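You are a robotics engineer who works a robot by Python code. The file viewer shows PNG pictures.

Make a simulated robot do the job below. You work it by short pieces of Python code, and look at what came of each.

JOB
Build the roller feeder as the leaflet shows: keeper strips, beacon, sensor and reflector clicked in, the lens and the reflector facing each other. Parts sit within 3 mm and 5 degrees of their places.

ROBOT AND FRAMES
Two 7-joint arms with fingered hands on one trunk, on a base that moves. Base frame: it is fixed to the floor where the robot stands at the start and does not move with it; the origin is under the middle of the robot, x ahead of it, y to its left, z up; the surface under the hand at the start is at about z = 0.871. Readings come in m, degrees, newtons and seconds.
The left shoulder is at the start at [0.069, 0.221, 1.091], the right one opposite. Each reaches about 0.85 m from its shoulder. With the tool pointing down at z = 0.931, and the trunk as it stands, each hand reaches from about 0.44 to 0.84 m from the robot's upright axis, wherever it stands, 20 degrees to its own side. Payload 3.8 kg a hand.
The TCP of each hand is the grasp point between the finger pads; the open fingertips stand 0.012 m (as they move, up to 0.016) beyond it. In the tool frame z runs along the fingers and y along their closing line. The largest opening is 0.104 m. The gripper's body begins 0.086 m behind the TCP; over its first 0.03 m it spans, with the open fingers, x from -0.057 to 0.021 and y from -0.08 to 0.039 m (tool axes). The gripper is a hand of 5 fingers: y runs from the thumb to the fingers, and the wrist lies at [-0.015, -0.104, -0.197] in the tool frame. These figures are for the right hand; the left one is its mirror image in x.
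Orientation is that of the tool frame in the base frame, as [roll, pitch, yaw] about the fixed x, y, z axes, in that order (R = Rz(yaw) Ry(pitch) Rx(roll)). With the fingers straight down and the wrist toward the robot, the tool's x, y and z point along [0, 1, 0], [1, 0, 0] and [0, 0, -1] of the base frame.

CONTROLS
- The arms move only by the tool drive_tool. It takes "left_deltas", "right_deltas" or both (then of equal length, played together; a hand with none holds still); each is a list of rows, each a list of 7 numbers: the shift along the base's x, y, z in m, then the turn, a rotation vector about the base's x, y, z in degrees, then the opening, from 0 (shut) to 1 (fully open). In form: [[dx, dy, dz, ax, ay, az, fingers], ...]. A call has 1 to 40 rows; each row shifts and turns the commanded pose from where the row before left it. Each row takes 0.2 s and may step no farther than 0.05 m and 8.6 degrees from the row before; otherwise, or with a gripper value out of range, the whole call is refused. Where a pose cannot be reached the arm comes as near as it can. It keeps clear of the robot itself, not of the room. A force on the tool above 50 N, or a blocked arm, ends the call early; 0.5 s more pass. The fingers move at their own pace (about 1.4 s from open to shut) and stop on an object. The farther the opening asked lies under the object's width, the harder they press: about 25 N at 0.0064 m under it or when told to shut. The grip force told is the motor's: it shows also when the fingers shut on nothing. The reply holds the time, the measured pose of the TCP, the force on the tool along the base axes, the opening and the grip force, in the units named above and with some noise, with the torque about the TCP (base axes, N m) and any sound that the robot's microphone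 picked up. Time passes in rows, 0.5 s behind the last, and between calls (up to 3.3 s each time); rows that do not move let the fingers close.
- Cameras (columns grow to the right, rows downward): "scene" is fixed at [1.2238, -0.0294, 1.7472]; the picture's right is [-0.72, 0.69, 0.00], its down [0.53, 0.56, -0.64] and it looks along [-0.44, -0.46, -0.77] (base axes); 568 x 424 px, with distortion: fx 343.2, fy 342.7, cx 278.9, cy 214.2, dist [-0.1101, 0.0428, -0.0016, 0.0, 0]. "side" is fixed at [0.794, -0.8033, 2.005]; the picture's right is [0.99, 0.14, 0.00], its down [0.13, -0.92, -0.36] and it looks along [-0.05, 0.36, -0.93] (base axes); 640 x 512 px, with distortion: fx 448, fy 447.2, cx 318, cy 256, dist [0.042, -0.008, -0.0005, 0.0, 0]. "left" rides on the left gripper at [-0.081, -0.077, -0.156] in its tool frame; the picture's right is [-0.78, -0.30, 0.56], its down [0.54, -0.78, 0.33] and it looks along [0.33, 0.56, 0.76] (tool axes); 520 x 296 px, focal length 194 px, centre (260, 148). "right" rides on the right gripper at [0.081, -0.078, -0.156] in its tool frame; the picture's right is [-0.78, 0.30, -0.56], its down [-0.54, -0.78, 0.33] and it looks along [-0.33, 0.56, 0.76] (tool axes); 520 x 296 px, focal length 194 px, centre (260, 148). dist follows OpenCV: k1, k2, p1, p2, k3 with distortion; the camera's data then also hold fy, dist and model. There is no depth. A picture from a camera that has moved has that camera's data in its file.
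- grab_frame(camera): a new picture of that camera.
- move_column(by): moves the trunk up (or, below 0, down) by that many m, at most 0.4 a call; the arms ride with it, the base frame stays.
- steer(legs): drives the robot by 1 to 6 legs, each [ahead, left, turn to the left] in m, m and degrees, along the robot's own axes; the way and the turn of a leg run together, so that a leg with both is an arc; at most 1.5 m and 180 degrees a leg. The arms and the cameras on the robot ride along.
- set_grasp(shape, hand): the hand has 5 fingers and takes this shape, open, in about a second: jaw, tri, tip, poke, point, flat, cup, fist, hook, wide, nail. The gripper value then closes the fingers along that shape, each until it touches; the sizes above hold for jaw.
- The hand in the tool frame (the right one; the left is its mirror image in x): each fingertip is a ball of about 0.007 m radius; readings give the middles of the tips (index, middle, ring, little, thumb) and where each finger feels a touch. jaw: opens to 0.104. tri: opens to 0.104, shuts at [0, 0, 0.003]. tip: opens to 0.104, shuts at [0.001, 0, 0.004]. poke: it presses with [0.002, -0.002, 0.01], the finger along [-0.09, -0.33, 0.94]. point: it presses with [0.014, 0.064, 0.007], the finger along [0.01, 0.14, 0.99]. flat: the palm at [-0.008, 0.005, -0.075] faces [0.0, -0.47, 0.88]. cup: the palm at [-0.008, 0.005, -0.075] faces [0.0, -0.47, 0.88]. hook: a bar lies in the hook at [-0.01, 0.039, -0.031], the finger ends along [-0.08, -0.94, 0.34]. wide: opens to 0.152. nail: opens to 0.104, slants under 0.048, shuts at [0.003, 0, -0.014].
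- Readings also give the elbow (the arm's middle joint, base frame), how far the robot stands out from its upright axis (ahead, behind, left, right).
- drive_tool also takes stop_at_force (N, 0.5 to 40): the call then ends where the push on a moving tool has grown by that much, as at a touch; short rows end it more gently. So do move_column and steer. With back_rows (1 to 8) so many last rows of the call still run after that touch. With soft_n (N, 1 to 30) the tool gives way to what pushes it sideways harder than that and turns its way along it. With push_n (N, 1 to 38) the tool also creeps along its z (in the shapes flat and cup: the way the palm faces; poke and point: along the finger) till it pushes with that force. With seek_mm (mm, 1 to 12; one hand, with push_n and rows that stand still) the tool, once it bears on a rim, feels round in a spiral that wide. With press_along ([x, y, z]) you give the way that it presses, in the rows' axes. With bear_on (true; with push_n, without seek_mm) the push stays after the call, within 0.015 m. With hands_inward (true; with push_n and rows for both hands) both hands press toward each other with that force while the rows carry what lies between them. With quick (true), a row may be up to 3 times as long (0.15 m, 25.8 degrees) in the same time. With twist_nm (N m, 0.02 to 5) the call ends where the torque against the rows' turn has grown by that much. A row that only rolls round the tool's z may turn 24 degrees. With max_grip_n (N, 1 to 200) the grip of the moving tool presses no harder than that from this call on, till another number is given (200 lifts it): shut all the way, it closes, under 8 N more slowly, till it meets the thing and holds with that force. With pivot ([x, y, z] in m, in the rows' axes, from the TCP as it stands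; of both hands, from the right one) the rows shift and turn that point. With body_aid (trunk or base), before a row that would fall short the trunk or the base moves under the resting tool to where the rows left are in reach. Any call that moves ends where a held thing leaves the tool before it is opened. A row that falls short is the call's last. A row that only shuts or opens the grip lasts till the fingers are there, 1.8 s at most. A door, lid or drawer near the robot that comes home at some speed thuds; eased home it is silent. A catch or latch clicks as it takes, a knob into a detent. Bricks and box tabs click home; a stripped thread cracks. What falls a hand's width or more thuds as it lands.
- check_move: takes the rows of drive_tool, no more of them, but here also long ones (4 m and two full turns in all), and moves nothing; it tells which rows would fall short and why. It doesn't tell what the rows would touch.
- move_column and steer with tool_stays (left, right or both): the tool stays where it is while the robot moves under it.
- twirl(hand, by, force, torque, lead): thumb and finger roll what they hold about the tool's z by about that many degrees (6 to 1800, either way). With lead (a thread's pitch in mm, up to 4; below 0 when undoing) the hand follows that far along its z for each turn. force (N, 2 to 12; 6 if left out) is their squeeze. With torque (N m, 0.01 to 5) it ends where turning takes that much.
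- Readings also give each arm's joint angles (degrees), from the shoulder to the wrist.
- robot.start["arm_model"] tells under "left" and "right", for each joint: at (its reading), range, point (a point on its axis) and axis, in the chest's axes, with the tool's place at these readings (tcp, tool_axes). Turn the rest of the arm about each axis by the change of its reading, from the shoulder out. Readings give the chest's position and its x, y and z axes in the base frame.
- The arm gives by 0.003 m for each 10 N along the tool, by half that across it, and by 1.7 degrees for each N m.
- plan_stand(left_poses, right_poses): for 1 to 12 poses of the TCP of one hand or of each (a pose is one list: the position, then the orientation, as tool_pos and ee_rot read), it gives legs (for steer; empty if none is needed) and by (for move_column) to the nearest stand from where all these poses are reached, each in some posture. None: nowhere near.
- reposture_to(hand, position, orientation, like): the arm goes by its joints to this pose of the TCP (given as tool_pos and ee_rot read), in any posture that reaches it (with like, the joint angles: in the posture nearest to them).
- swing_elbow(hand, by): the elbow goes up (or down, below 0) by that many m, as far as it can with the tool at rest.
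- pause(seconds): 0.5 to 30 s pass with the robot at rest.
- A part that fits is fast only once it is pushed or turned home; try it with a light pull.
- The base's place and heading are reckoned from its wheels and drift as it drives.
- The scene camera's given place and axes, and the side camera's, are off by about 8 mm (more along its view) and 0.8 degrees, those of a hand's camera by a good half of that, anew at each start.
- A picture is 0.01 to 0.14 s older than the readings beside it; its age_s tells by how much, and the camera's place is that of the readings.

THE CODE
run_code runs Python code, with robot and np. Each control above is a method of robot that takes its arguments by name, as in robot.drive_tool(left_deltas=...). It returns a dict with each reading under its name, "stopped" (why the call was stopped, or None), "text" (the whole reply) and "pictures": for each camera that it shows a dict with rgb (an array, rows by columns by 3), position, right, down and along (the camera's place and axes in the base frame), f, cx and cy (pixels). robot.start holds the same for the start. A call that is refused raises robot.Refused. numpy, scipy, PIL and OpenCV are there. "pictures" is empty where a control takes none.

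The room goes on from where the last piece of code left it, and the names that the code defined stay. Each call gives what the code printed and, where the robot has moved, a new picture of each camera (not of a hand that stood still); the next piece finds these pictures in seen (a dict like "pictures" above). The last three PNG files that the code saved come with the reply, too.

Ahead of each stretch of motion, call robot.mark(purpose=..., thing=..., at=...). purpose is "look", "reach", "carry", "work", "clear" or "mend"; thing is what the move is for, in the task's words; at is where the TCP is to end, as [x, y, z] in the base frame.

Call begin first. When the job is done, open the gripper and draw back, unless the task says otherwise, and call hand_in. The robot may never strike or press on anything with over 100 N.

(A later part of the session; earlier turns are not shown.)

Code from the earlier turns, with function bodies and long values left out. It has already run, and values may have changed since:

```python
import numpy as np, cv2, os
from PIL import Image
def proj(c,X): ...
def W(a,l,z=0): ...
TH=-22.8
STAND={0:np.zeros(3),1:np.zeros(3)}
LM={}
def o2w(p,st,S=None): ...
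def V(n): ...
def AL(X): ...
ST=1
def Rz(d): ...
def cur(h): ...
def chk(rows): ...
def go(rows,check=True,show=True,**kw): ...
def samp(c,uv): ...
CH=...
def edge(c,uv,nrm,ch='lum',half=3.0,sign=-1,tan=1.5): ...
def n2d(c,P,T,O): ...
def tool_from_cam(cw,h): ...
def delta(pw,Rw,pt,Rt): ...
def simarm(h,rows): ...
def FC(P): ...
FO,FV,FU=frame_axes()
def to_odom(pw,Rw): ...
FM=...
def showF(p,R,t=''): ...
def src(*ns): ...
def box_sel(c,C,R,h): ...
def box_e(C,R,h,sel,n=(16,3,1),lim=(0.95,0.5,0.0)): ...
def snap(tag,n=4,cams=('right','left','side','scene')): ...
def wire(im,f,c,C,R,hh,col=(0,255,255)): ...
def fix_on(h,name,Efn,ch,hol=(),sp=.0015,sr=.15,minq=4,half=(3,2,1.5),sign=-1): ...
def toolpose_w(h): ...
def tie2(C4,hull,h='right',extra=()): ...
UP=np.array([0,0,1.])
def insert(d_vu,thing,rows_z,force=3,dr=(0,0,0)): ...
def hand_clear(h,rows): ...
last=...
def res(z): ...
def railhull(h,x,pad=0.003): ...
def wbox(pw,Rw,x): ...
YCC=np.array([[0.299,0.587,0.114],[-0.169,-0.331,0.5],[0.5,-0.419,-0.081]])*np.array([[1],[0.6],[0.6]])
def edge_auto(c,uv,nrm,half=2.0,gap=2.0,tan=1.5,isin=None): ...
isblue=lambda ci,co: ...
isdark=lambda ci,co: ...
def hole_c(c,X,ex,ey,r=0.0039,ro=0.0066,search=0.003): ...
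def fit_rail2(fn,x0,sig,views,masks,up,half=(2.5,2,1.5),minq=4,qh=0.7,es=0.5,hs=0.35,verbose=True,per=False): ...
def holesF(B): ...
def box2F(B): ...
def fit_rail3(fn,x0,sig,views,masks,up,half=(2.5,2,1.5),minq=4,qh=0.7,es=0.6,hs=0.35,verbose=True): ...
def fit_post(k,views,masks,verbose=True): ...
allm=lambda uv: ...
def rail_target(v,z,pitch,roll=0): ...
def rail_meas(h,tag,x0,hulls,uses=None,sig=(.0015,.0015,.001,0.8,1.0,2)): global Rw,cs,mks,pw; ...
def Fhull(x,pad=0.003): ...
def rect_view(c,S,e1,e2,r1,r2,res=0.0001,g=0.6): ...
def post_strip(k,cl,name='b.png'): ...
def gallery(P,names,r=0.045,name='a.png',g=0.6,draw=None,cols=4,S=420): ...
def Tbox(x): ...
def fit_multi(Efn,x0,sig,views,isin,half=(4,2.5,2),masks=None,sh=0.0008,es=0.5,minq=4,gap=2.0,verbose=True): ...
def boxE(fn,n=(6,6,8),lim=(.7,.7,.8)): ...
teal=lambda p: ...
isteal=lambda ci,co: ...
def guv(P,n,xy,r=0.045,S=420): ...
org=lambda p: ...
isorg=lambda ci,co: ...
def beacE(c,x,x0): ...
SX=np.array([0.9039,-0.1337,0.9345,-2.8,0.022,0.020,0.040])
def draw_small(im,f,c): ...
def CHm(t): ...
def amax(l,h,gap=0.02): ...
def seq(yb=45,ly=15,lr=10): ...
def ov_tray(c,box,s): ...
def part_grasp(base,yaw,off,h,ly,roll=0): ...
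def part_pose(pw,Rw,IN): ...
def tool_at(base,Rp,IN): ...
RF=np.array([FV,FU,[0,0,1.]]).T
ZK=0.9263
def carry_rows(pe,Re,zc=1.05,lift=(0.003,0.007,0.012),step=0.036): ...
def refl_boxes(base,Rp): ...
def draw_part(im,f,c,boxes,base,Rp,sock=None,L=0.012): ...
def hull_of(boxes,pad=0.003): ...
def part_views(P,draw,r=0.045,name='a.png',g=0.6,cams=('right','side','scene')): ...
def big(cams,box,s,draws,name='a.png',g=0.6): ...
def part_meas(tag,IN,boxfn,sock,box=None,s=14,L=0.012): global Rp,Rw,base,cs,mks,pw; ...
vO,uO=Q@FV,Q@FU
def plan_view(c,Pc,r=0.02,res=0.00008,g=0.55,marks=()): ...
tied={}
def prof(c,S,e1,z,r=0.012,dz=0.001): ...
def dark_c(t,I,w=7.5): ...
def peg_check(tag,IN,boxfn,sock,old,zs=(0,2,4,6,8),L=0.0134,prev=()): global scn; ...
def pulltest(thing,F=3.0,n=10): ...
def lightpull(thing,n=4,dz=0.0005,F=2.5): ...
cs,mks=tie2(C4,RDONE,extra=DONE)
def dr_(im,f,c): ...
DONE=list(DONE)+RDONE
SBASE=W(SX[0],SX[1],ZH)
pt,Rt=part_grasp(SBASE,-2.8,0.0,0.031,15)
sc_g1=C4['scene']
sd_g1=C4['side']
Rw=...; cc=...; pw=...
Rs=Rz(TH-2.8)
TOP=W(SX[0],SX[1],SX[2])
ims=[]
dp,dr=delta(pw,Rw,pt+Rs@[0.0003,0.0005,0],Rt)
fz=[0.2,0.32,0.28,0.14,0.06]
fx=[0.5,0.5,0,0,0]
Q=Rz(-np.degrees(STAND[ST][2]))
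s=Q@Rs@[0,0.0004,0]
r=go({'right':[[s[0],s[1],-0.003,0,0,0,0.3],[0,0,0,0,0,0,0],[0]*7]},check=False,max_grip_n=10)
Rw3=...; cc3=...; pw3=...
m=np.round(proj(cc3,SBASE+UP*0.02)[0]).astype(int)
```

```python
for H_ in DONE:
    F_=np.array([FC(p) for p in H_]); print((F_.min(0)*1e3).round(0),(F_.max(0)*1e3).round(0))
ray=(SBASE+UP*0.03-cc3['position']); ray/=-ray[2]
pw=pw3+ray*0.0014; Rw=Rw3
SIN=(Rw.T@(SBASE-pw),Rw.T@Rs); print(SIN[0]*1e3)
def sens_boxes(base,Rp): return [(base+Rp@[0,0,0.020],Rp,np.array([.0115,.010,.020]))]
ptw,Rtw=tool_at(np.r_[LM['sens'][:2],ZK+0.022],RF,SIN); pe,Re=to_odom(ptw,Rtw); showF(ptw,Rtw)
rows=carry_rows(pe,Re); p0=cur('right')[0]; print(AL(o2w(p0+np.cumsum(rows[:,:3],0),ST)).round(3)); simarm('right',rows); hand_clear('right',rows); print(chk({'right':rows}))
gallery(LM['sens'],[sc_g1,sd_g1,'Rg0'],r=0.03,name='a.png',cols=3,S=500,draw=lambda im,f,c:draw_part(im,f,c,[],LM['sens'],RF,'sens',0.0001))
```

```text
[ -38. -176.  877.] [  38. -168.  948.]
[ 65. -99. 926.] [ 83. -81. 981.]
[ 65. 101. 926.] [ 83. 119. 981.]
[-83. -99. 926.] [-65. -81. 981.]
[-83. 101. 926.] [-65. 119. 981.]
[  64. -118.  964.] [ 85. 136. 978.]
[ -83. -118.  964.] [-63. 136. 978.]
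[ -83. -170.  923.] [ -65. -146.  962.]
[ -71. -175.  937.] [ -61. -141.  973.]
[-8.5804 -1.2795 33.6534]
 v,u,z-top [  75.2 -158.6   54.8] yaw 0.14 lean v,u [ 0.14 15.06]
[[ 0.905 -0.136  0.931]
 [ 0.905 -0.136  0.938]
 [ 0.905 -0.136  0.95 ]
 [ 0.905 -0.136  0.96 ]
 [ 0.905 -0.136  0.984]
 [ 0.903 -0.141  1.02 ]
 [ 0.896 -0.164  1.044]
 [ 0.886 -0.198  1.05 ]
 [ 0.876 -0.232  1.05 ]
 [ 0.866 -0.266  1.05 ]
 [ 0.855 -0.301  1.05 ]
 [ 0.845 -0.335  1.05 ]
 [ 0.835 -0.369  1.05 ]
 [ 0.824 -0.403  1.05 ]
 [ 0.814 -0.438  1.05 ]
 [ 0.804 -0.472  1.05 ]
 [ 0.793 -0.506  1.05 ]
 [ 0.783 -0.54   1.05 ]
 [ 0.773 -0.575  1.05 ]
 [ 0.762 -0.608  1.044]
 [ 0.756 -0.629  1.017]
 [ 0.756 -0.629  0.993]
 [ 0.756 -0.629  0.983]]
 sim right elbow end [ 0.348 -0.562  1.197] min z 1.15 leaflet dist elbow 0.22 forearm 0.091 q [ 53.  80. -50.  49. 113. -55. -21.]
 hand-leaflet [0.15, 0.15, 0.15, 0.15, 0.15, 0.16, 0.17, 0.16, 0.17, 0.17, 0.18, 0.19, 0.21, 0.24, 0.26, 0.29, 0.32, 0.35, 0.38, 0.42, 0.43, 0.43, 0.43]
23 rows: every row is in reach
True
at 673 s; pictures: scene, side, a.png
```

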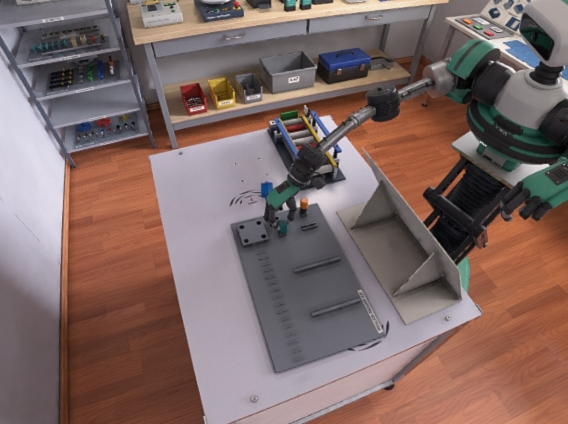

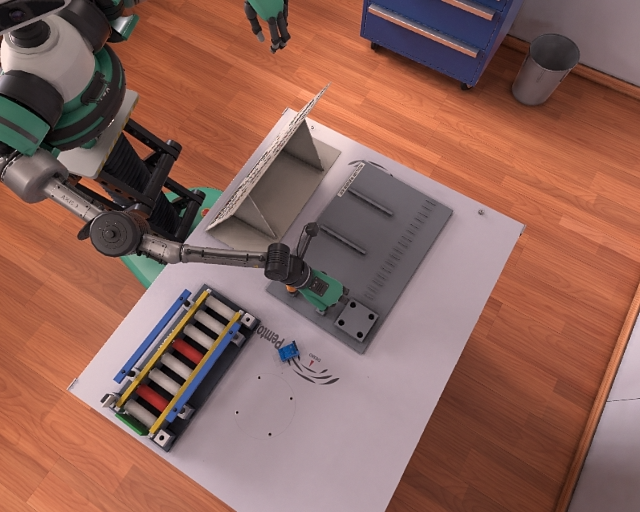

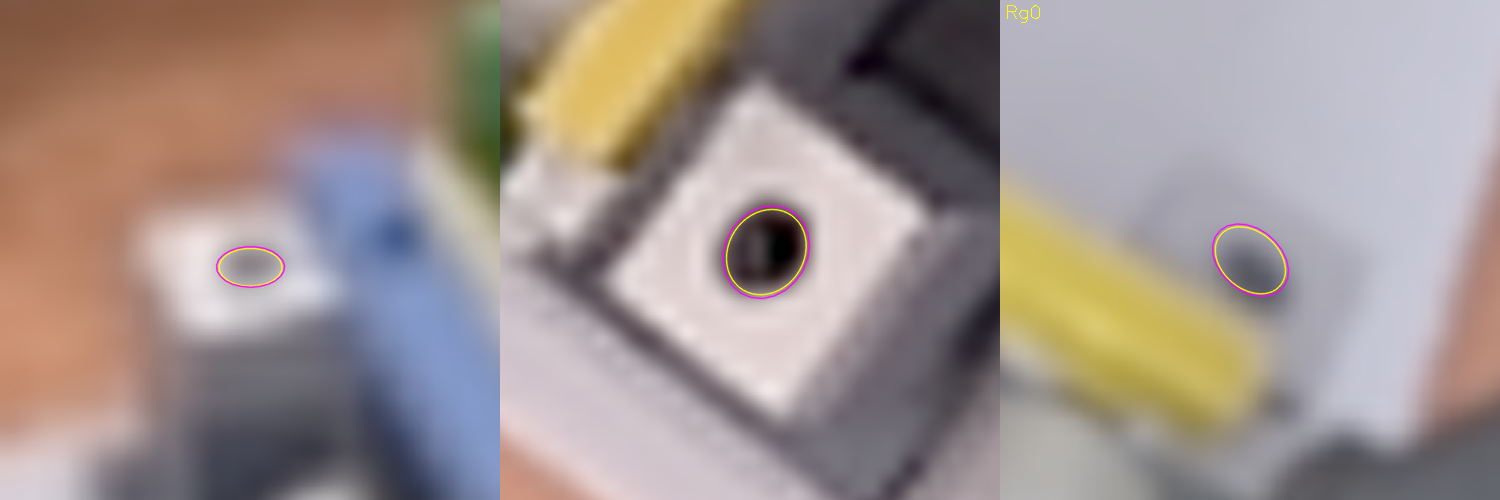

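```python
robot.mark(purpose="carry",thing="sensor",at=(pe-[0,0,0.022]).tolist())
r=go({'right':rows}); print(last['right_fingertips'])
peg_check('g4',SIN,sens_boxes,'sens',sc_g1,zs=(0,3,6,9,12,15,18))
```

```text
23 rows: every row is in reach
t=678.3 stopped=None
 right: p=[0.5888, -0.8838, 0.9837] rot=[-179.9, -15.2, 73.8] F=[0.3, -0.6, -0.2] T=[0.01, -0.01, 0.0] w=0.0189 g=10.4 q=[49.7, 81.1, -47.2, 50.9, 112.2, -54.5, -20.3] el=[0.2079, -0.7195, 1.201]
 right_touch: [[0.0074, 0.0108, 0.0036], [-0.009, 0.0113, 0.0045], None, None, [-0.0006, -0.013, 0.0029]]
 right joints allow a turn about the tool's z of: [100.0, -20.0]
  table right [ 0.7538 -0.6291  0.9837 -1.8508]
[[0.0082, 0.0142, 0.0044], [-0.0094, 0.0162, 0.0046], [-0.0255, -0.0057, -0.065], [-0.0379, -0.0052, -0.0713], [-0.0014, -0.0178, 0.0023]]
right n [4, 52] med 0.16 shift [ 1.2  2.2 -0.4] [ 0.03 -0.03  0.03]
side n [21, 59] med 0.46 shift [-0.8  0.9 -4.7] [ 0.04 -0.03  0.08]
scene n [19, 37] med 0.6 shift [-0.2 -0.8 -0.7] [ 0.01 -0.03  0.05]
vis v,u,z-top [  72.9 -157.4   55.9] yaw 0.0 lean v,u [-0.07 14.78]
read v,u,z-top [  72.9 -158.4   55.4] yaw -0.08 lean v,u [-0.07 15.02]
base [-2.5  1.  23.2] tip [-2.5  0.9  9.8] rot [-0.3   0.26 -0.13] [[0.0082, 0.0142, 0.0044], [-0.0094, 0.0162, 0.0046]] [-0.0014, -0.0178, 0.0023]
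e1 [-0.95  0.31] socket -0.05 [(0, 0.01, 7.8, 91.0), (3, 0.2, 7.5, 93.0), (6, 0.49, 6.9, 94.0), (9, 0.65, 6.6, 67.0), (12, 0.79, 7.4, 48.0), (15, 0.61, 9.5, 38.0), (18, -0.49, 12.0, 48.0)]
at 678 s; pictures: scene, right, side, a.png, b.png, c.png
```

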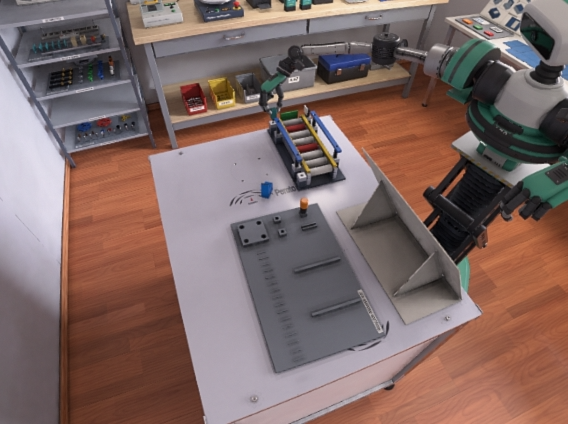

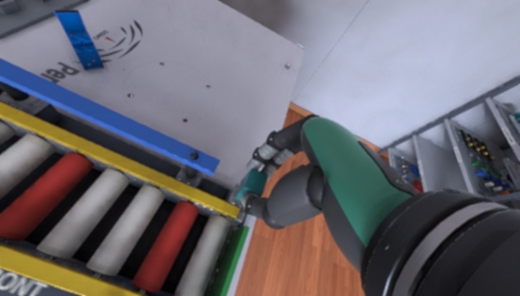

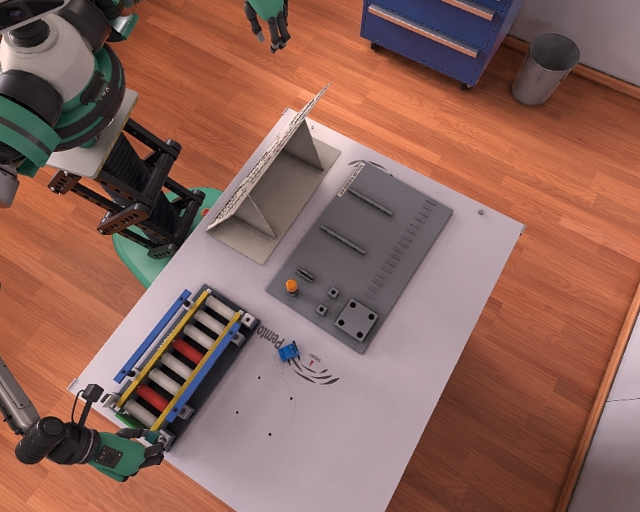

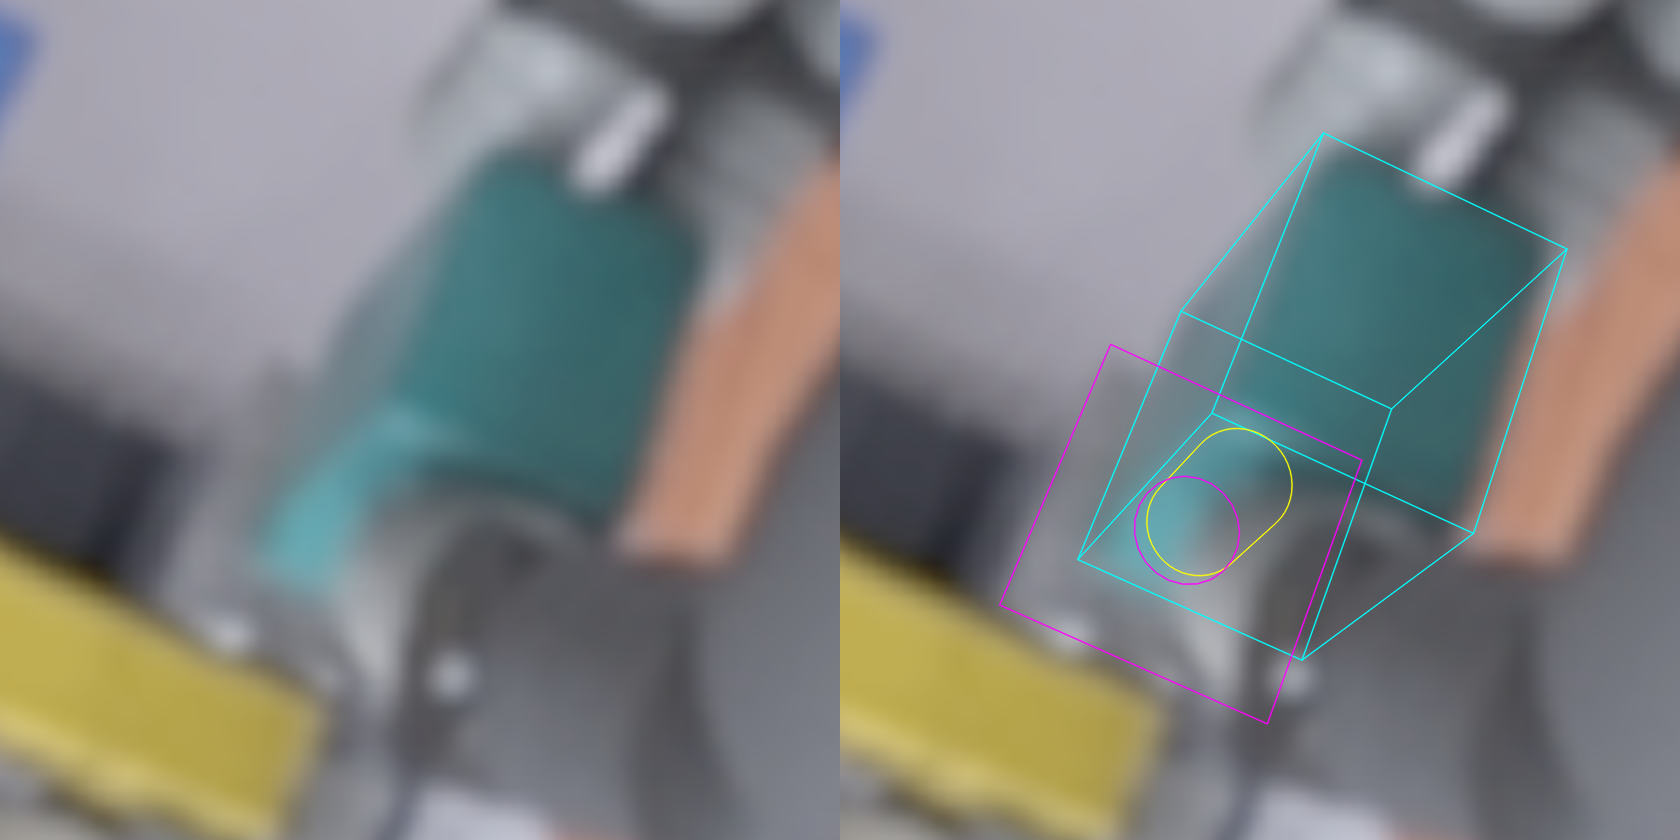

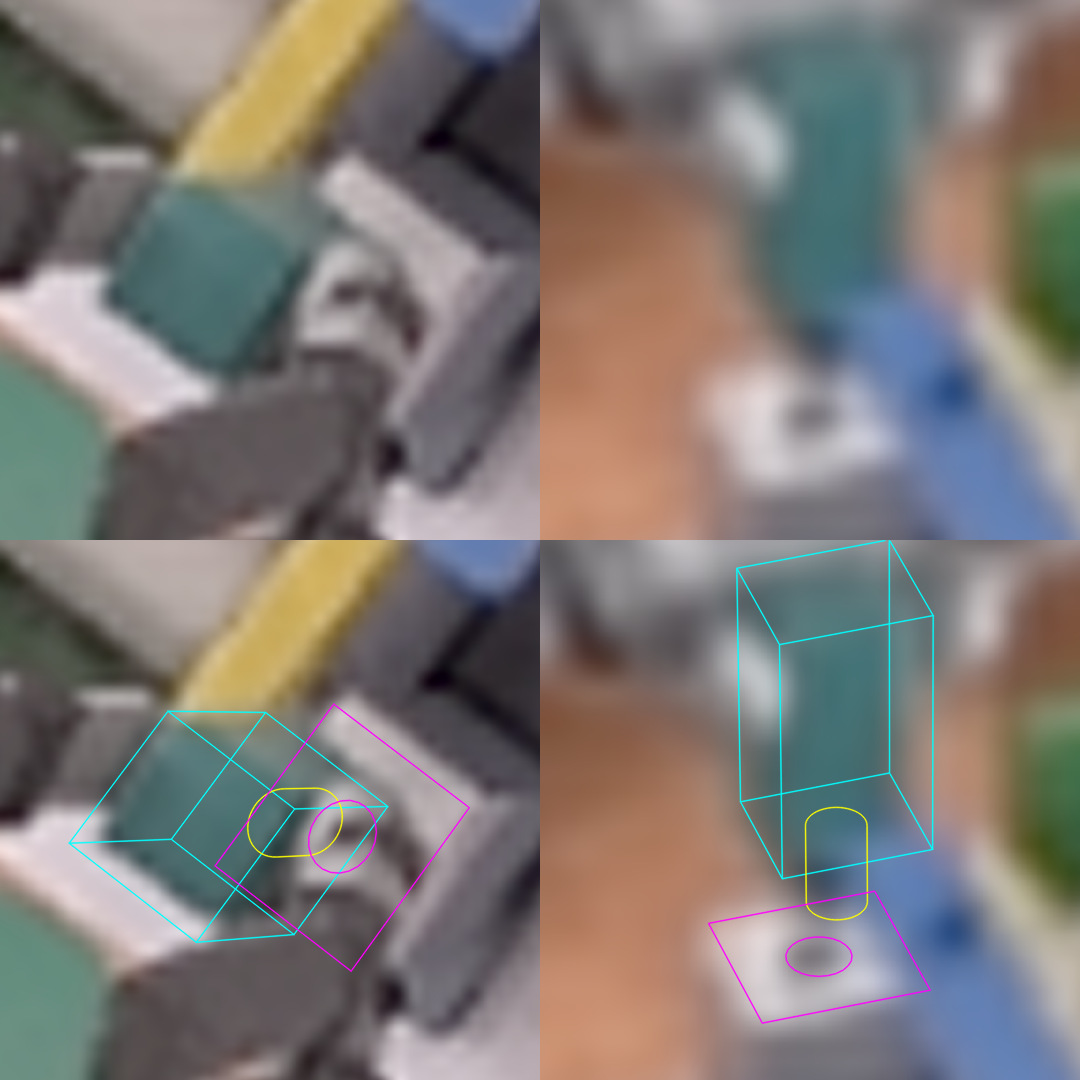

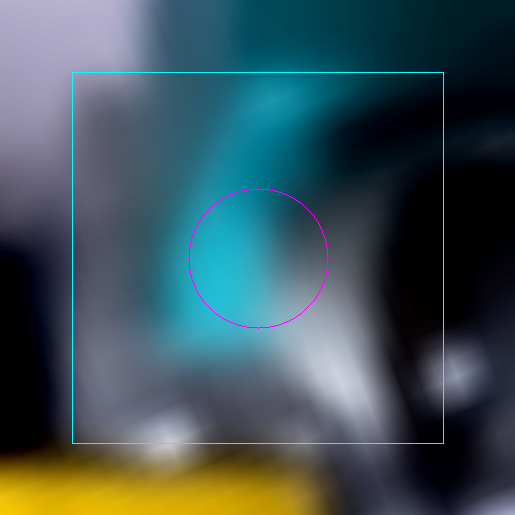

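```python
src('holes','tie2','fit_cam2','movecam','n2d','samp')
print(CH.keys())
S=LM['sens']
def blob_c(c,P,r=0.0085,sign=-1):
    "centre of a dark hole in the plane of P (mm along FV,FU)"
    t=np.arange(-r,r+1e-9,0.0002); v,u=np.meshgrid(t,t); out=np.zeros(2)
    for it in range(6):
        I=samp(c,proj(c,(P+(v[...,None]+out[0])*FV+(u[...,None]+out[1])*FU).reshape(-1,3)))@YCC[0]; I=I.reshape(v.shape); rr=np.hypot(v,u)
        bg=np.median(I[(rr>r*0.85)&(rr<r)]); lo=I[rr<r*0.6].min(); w=np.clip((bg-I)/(bg-lo),0.25,0.6)-0.25; w*=rr<r
        out=out+np.array([(w*v).sum(),(w*u).sum()])/w.sum()
    return out
for nm,c in(('side',sd_g1),('scene',sc_g1)):
    print(nm,[(k,(blob_c(c,LM[k])*1e3).round(2)) for k in('sens','beac')], AL(c['position']).round(3))
```

```text
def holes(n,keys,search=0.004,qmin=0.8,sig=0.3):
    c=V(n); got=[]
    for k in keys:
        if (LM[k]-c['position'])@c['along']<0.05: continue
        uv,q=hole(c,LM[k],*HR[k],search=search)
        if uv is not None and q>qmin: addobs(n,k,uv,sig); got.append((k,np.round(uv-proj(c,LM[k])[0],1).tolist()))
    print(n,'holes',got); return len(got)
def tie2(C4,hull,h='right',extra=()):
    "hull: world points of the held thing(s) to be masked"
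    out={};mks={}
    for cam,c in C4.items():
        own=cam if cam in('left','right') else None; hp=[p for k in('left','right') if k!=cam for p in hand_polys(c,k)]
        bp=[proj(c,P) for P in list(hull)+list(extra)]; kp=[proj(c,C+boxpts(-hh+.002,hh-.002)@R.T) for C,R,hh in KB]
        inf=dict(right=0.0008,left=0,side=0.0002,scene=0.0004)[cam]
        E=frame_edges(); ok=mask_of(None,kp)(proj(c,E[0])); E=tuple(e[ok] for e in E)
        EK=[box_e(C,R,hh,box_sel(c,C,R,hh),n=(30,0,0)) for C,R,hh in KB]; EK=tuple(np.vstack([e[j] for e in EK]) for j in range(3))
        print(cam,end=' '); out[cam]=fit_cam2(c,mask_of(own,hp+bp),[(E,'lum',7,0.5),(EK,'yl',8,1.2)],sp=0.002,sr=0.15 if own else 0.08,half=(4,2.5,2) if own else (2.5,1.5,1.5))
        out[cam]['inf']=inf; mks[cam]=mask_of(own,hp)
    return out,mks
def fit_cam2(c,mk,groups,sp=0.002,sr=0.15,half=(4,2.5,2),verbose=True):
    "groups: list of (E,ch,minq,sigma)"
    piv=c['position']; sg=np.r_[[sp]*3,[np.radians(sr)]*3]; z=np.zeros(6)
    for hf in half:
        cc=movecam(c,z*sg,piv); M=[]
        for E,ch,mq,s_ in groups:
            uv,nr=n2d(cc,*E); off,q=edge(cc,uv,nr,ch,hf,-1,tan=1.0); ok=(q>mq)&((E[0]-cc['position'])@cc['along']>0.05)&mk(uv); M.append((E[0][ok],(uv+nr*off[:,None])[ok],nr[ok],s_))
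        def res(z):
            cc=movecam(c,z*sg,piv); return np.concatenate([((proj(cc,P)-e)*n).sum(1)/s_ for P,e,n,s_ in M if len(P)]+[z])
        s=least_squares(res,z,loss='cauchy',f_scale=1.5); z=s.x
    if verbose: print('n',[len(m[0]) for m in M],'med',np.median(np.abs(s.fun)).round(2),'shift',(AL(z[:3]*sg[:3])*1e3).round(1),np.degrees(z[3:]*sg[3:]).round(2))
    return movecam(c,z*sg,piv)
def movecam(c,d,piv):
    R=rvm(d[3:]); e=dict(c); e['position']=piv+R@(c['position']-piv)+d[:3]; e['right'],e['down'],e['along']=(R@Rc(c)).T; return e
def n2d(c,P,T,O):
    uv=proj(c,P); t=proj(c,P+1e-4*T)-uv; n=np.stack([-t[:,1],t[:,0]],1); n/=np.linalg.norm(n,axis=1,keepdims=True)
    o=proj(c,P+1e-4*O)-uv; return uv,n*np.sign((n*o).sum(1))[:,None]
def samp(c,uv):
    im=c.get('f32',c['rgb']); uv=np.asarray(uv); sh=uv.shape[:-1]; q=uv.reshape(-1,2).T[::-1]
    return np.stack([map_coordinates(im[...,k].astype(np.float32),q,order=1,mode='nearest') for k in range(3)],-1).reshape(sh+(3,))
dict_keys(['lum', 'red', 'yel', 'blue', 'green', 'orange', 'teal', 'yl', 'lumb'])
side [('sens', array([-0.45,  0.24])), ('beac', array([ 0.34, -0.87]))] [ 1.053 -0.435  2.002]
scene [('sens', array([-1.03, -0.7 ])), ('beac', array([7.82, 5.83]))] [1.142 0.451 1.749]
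at 678 s; pictures: none, as the robot has not moved
```

```python
def sq_c(c,P,hs_=None):
    "centre of the bright socket top from its four edges (mm along FV,FU), half sizes"
    hs_=hs_ or FM['hs']; out=[]
    for e,t in((FV,FU),(FU,FV)):
        o=[]
        for sgn in(1,-1):
            Pp=P+sgn*hs_*e+np.outer(np.linspace(-.009,.009,7),t); uv,nr=n2d(c,Pp,np.tile(t,(7,1)),np.tile(sgn*e,(7,1))); off,q=edge(c,uv,nr,'lum',1.5,-1,tan=0.5)
            k=((proj(c,Pp+1e-3*sgn*e)-uv)*nr).sum(1); o.append((np.median((off/k)[q>3]) if (q>3).any() else np.nan,np.median(q)))
        out.append(((o[0][0]-o[1][0])/2,hs_*1e3+(o[0][0]+o[1][0])/2,o[0][1],o[1][1]))
    return np.array(out).round(2)
for k in('sens','beac'): print(k,sq_c(sd_g1,LM[k]).tolist())
sdn=dict(sd_g1,rgb=cs['side']['rgb'],f32=cs['side']['f32'])
def rv(c,P,r=0.022,res=0.00008,g=0.7,rect=None,gain=1.0):
    im=np.ascontiguousarray(rect_view(c,P,-FU,FV,(-r,r),(-r,r),res,g)); im=np.ascontiguousarray(np.clip(im*gain,0,255).astype(np.uint8)); N=im.shape[0]
    for t in range(-20,21,2):
        x=int(N/2+t/1000/res); cv2.line(im,(x,0),(x,12 if t%10 else 24),(255,255,0),1); cv2.line(im,(0,x),(12 if t%10 else 24,x),(255,255,0),1)
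    if rect: cv2.polylines(im,[np.array([[N/2+a*rect[1]/res,N/2+b*rect[0]/res] for a,b in((1,1),(1,-1),(-1,-1),(-1,1))]).astype(np.int32)],True,(255,0,255),1)
    return im
Ptop=S+UP*0.063
Image.fromarray(np.hstack([rv(sdn,Ptop,rect=(.0115,.01),gain=1.2),rv(cs['right'],Ptop,rect=(.0115,.01),gain=1.2),rv(sd_g1,S,rect=(.013,.013))])).save('a.png')
```

```text
sens [[-0.16, 13.02, 47.97, 65.15], [0.32, 12.87, 75.58, 65.45]]
beac [[-0.14, 13.4, 39.41, 46.61], [-0.91, 12.77, 41.86, 54.74]]
at 678 s; pictures: a.png
```

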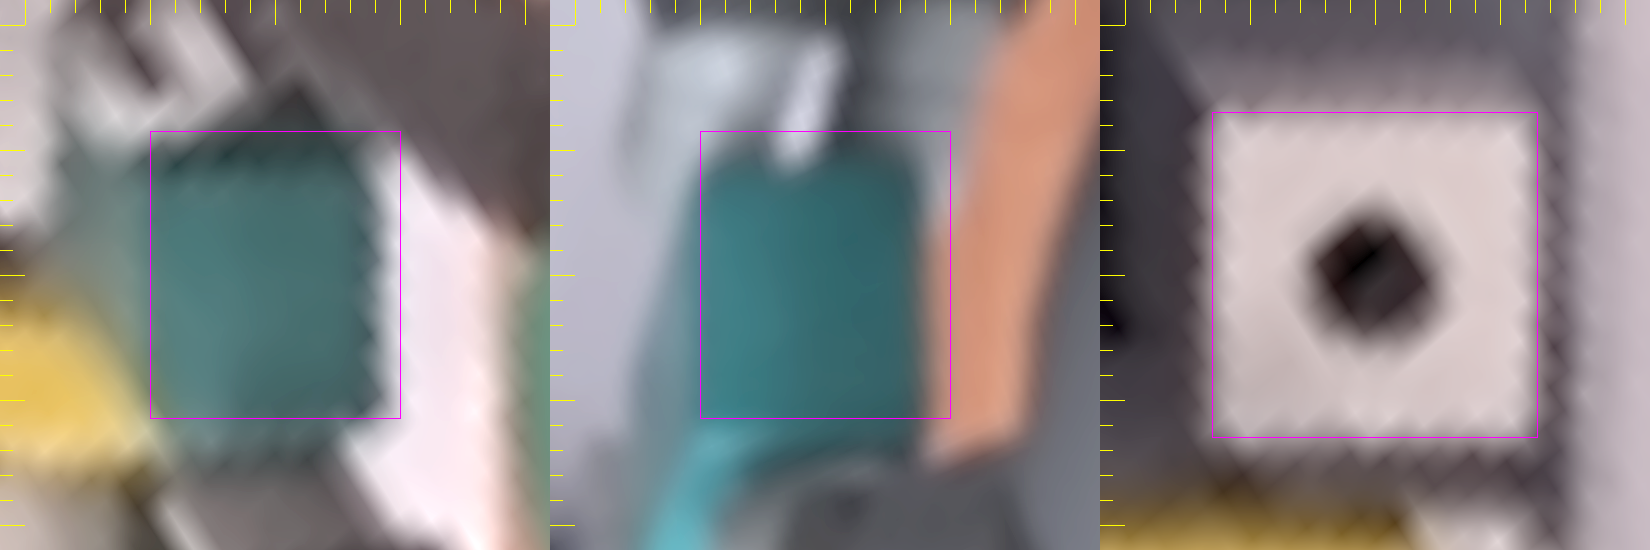

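```python
s=vO*0.0023-uO*0.0014
r=go({'right':[[s[0]*a,s[1]*a,-z,0,0,0,0] for a,z in((.6,.003),(.4,.003),(0,.0015))]},check=False,stop_at_force=3)
peg_check('g5',SIN,sens_boxes,'sens',sc_g1,zs=(0,2,4,6,8))
sdn=dict(sd_g1,rgb=cs['side']['rgb'],f32=cs['side']['f32'])
Ptop=S+UP*(0.0648-(0.9837-cur('right')[0][2])); print(Ptop[2]-ZK)
Image.fromarray(np.hstack([rv(sdn,Ptop,rect=(.0115,.01),gain=1.2),rv(cs['right'],Ptop,rect=(.0115,.01),gain=1.2),rv(cs['right'],Ptop-UP*0.041,rect=(.0115,.01),gain=1.2)])).save('c.png')
```

```text
t=679.3 stopped=None
 right: p=[0.5907, -0.8863, 0.9761] rot=[-180.0, -15.1, 73.7] F=[-0.3, 0.6, 0.4] T=[0.02, -0.02, 0.01] w=0.0197 g=9.5 q=[55.1, 80.2, -54.4, 48.7, 114.4, -53.6, -22.0] el=[0.2109, -0.7218, 1.1983]
 right_touch: [[0.0083, 0.0109, 0.0038], [-0.0096, 0.0109, 0.0039], None, None, [0.0006, -0.0138, 0.0023]]
 right joints allow a turn about the tool's z of: [100.0, -20.0]
  table right [ 0.7563 -0.6311  0.9761 -1.977 ]
right n [3, 50] med 0.13 shift [ 2.1  1.2 -0.3] [ 0.   -0.02  0.03]
side n [21, 50] med 0.42 shift [-0.5  0.7 -2.5] [ 0.02 -0.04  0.06]
scene n [19, 37] med 0.59 shift [-0.2 -0.8 -0.7] [ 0.01 -0.03  0.05]
vis v,u,z-top [  76.9 -158.8   47.9] yaw 0.04 lean v,u [ 0.01 14.83]
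read v,u,z-top [  75.5 -160.3   47.8] yaw -0.2 lean v,u [ 0.05 14.93]
base [ 1.6 -0.4 15.2] tip [ 1.6 -0.5  1.8] rot [-0.24  0.16 -0.09] [[0.0082, 0.0151, 0.0033], [-0.0094, 0.0162, 0.0046]] [0.0002, -0.0188, 0.003]
e1 [-0.95  0.31] socket -0.05 [(0, -0.86, 8.5, 53.0), (2, -1.01, 8.7, 42.0), (4, -1.36, 8.9, 34.0), (6, -1.66, 9.2, 32.0), (8, -1.87, 9.5, 36.0)]
0.057167712940716764
at 679 s; pictures: scene, right, side, a.png, b.png, c.png
```

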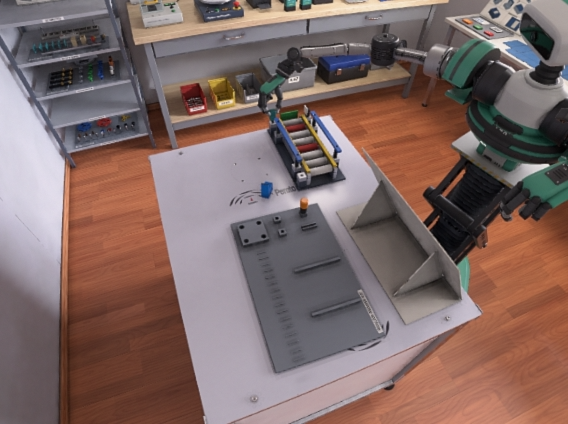

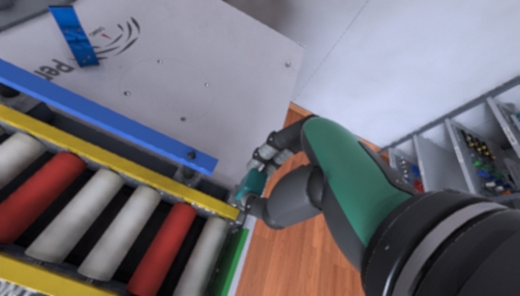

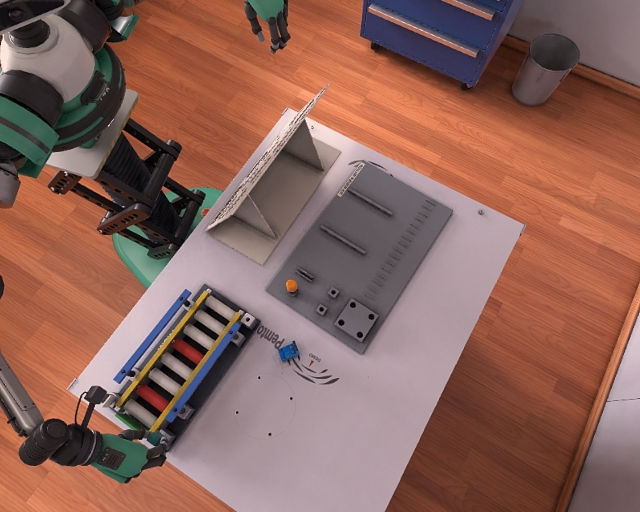

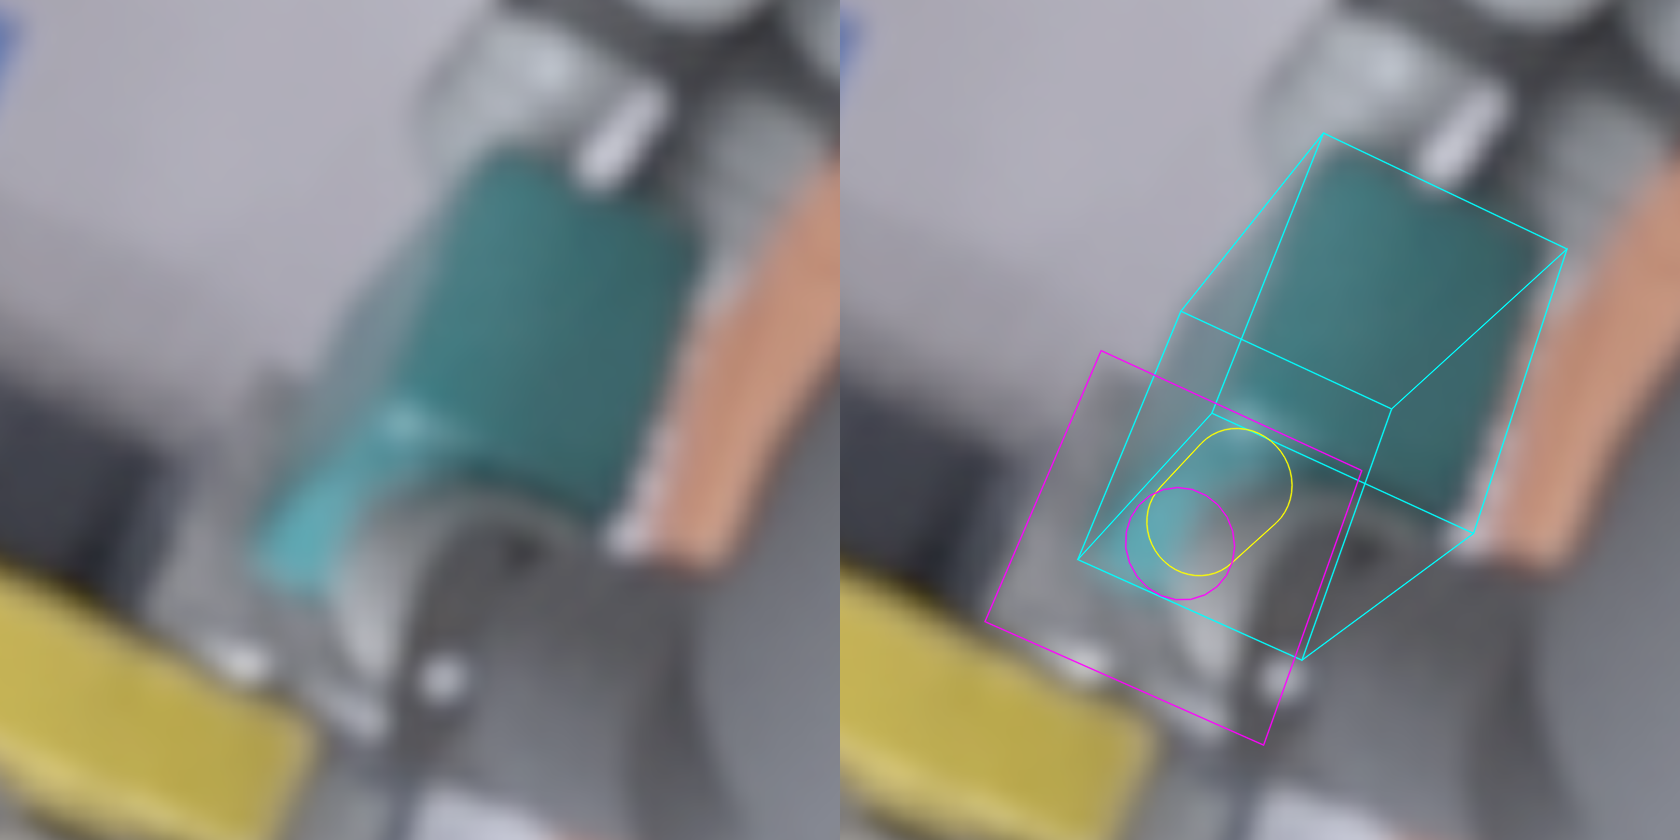

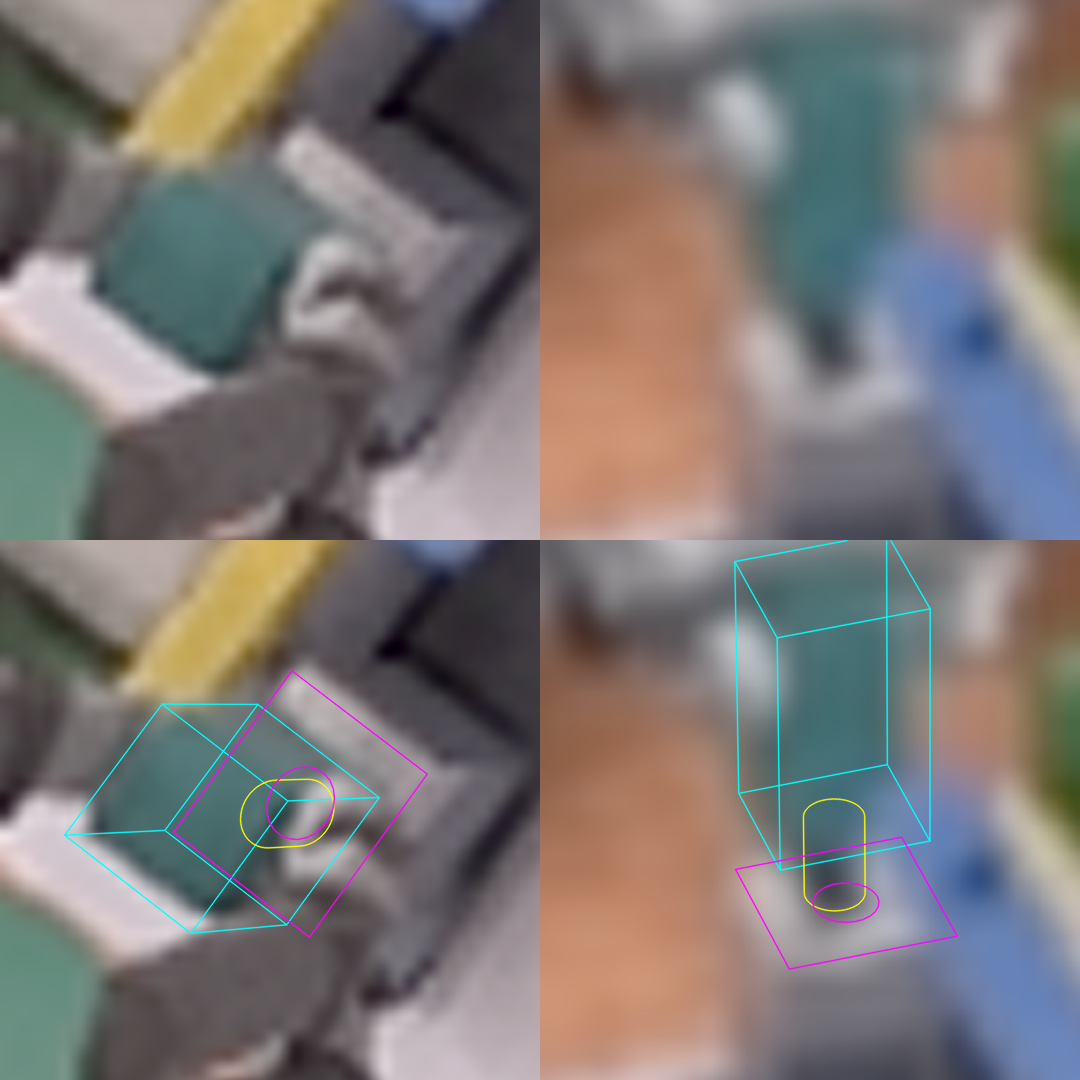

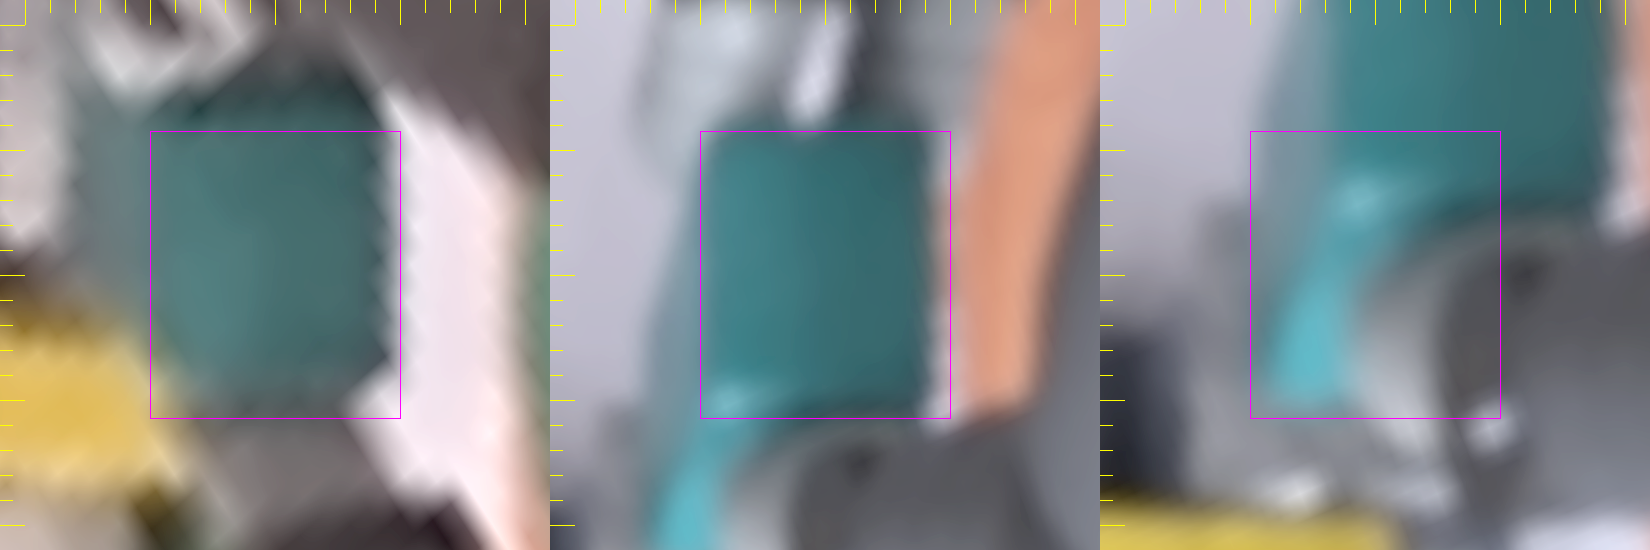

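```python
def edge_mm(c,P0,e,t,span,ch='lum',sign=0,half=1.5,n=7):
    "where (mm along e from P0) the edge through P0 along t lies"
    Pp=P0+np.outer(np.linspace(*span,n),t); uv,nr=n2d(c,Pp,np.tile(t,(n,1)),np.tile(e,(n,1))); off,q=edge(c,uv,nr,ch,half,sign,tan=0.5)
    k=((proj(c,Pp+1e-3*e)-uv)*nr).sum(1); ok=q>1.0
    return (np.median((off/k)[ok]) if ok.any() else np.nan), np.median(q)
def sens_now(tag,zb,H=0.041,g=(0,0)):
    global sdn,scn
    C4=snap(tag,8,cams=('right','side','scene')); sdn=dict(sd_g1,rgb=C4['side']['rgb'],f32=C4['side']['f32']); scn=C4['scene']
    B=S+UP*zb+g[0]*FV+g[1]*FU; T=B+UP*H; g=np.array(g)*1e3
    r_=edge_mm(sdn,T-FU*0.0092,FU,FV,(-.005,.008),sign=-1); l_=edge_mm(sdn,B+FU*0.0095,FU,FV,(.001,.009),sign=1)
    b_=edge_mm(sdn,T+FV*0.0113,FV,FU,(-.006,.004),sign=-1,half=1.2); f_=edge_mm(sdn,T-FV*0.0113,FV,FU,(-.004,.005),ch='teal',sign=1,half=1.5)
    print('side R,L,B,F',np.round([r_,l_,b_,f_],2).tolist(),'-> v',round(g[0]+(b_[0]+f_[0])/2+0.16,2),'u',round(g[1]+(r_[0]-9.2+l_[0]+9.5)/2-0.3,2))
    d=S-scn['position']; d[2]=0; d/=np.linalg.norm(d); e1=np.cross(d,UP)
    print('scene e1',[(z,)+tuple(map(float,dark_c(*prof(scn,S,e1,z/1e3)))) for z in(0,2,4,6)])
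    c=C4['right']; pw_,Rw_=toolpose_w('right'); base_,Rp_=part_pose(pw_,Rw_,SIN)
    cs_,_=tie2({'right':c},hull_of(sens_boxes(base_,Rp_)),extra=DONE); c=cs_['right']; tied[tag]=c
    sl=edge_mm(c,S+FU*0.013,FU,FV,(0.001,.011),sign=1,half=2); r_=edge_mm(c,T-FU*0.009,FU,FV,(-.005,.008),sign=-1,half=2); l_=edge_mm(c,B+FU*0.0095,FU,FV,(0.002,.010),sign=1,half=2)
    pv,Rv=tool_from_cam(c,'right'); bb,_=part_pose(pv,Rv,SIN)
    print('hand socketL,R,L',np.round([sl,r_,l_],2).tolist(),'-> u',round(g[1]+(r_[0]-9+l_[0]+9.5)/2-sl[0],2),'model',((FC(bb)-FC(S))*1e3).round(1))
    return c,T
c,T=sens_now('g6',0.016,g=(0.0015,0.0003))
```

```text
side R,L,B,F [[-0.83, 65.61], [0.55, 8.72], [-0.57, 8.66], [0.2, 9.83]] -> v 1.47 u 0.01
scene e1 [(0, -0.87, 8.5, 53.0), (2, -1.02, 8.7, 41.0), (4, -1.37, 8.9, 34.0), (6, -1.67, 9.2, 32.0)]
right n [3, 50] med 0.13 shift [ 2.1  1.2 -0.3] [-0.   -0.02  0.03]
hand socketL,R,L [[-0.58, 4.62], [-0.23, 24.66], [-0.16, 13.45]] -> u 0.94 model [ 1.6 -0.4 15.2]
at 679 s; pictures: none, as the robot has not moved
```

```python
s=-vO*0.0015-uO*0.0002
r=go({'right':[[s[0],s[1],-0.0003,0,0,0,0]]},check=False)
c,T=sens_now('g7',0.016-(0.9761-cur('right')[0][2]),g=(0.0003,0.0))
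```

```text
t=679.8 stopped=None
 right: p=[0.5893, -0.8855, 0.9772] rot=[-180.0, -15.1, 73.7] F=[0.5, 0.5, -1.0] T=[0.0, 0.01, 0.0] w=0.0197 g=9.6 q=[54.6, 80.6, -54.3, 49.2, 114.8, -53.4, -21.9] el=[0.2116, -0.7203, 1.1972]
 right_touch: [[0.0084, 0.0111, 0.0045], [-0.0093, 0.0102, 0.004], None, None, [-0.0003, -0.0132, 0.0031]]
 right joints allow a turn about the tool's z of: [100.0, -20.0]
  table right [ 0.7547 -0.6307  0.9772 -1.977 ]
side R,L,B,F [[-0.47, 64.57], [0.68, 12.55], [-0.42, 10.26], [0.5, 10.33]] -> v 0.5 u -0.04
scene e1 [(0, -0.32, 8.4, 58.0), (2, -0.4, 8.5, 48.0), (4, -0.54, 8.6, 42.0), (6, -0.67, 8.8, 40.0)]
right n [3, 53] med 0.18 shift [ 1.4  3.1 -5. ] [ 0.02 -0.02  0.03]
hand socketL,R,L [[0.48, 7.57], [nan, 0.0], [1.53, 15.65]] -> u nan model [ 1.   0.4 10.6]
at 680 s; pictures: scene, side
```

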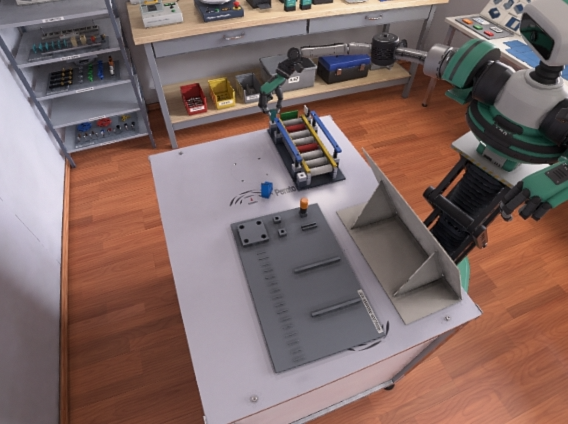

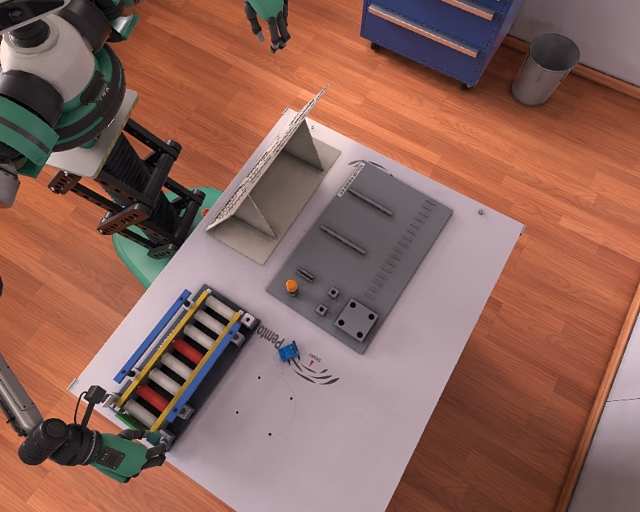

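```python
dz=insert((-0.0008,0.0),'sensor',[0.001,0.0015,0.0015,0.002,0.002,0.002,0.002,0.002,0.002],force=3)
c,T=sens_now('g8',0.016-(0.9761-cur('right')[0][2]),g=(0.0,0.0))
```

```text
t=681.2 stopped=stopped in row 5 (right hand): the force on the tool changed by as much as was asked; the commanded pose now lies on the row's line, as far along as the tool got
 right: p=[0.5884, -0.8862, 0.9735] rot=[-179.9, -15.1, 73.8] F=[-0.4, 0.5, -0.3] T=[-0.02, -0.01, 0.02] w=0.0201 g=9.8 q=[54.1, 80.7, -54.3, 49.4, 115.2, -53.0, -22.0] el=[0.2116, -0.7203, 1.1972]
 right_touch: [[0.0085, 0.0111, 0.0036], [-0.0085, 0.011, 0.0037], None, None, [0.0004, -0.0137, 0.0032]]
 right joints allow a turn about the tool's z of: [100.0, -20.0]
 stopped in row 5 (right hand): the force on the tool changed by as much as was asked; the commanded pose now lies on the row's line, as far along as the tool got
  table right [ 0.754  -0.6316  0.9735 -1.851 ]
down 0.0037 [0.0082, 0.0151, 0.0033] [-0.0001, -0.0187, 0.0014]
side R,L,B,F [[-0.31, 64.45], [1.33, 7.28], [-1.21, 9.43], [-0.21, 10.45]] -> v -0.55 u 0.36
scene e1 [(0, 0.01, 7.8, 54.0), (2, -0.04, 8.0, 45.0), (4, -0.15, 8.2, 42.0), (6, -0.28, 8.6, 42.0)]
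right n [4, 49] med 0.13 shift [ 1.4  0.6 -0.5] [-0.01 -0.01  0.05]
hand socketL,R,L [[-0.27, 0.0], [0.4, 32.51], [0.23, 4.19]] -> u 0.84 model [-0.9 -0.3 12.1]
at 681 s; pictures: scene, side
```

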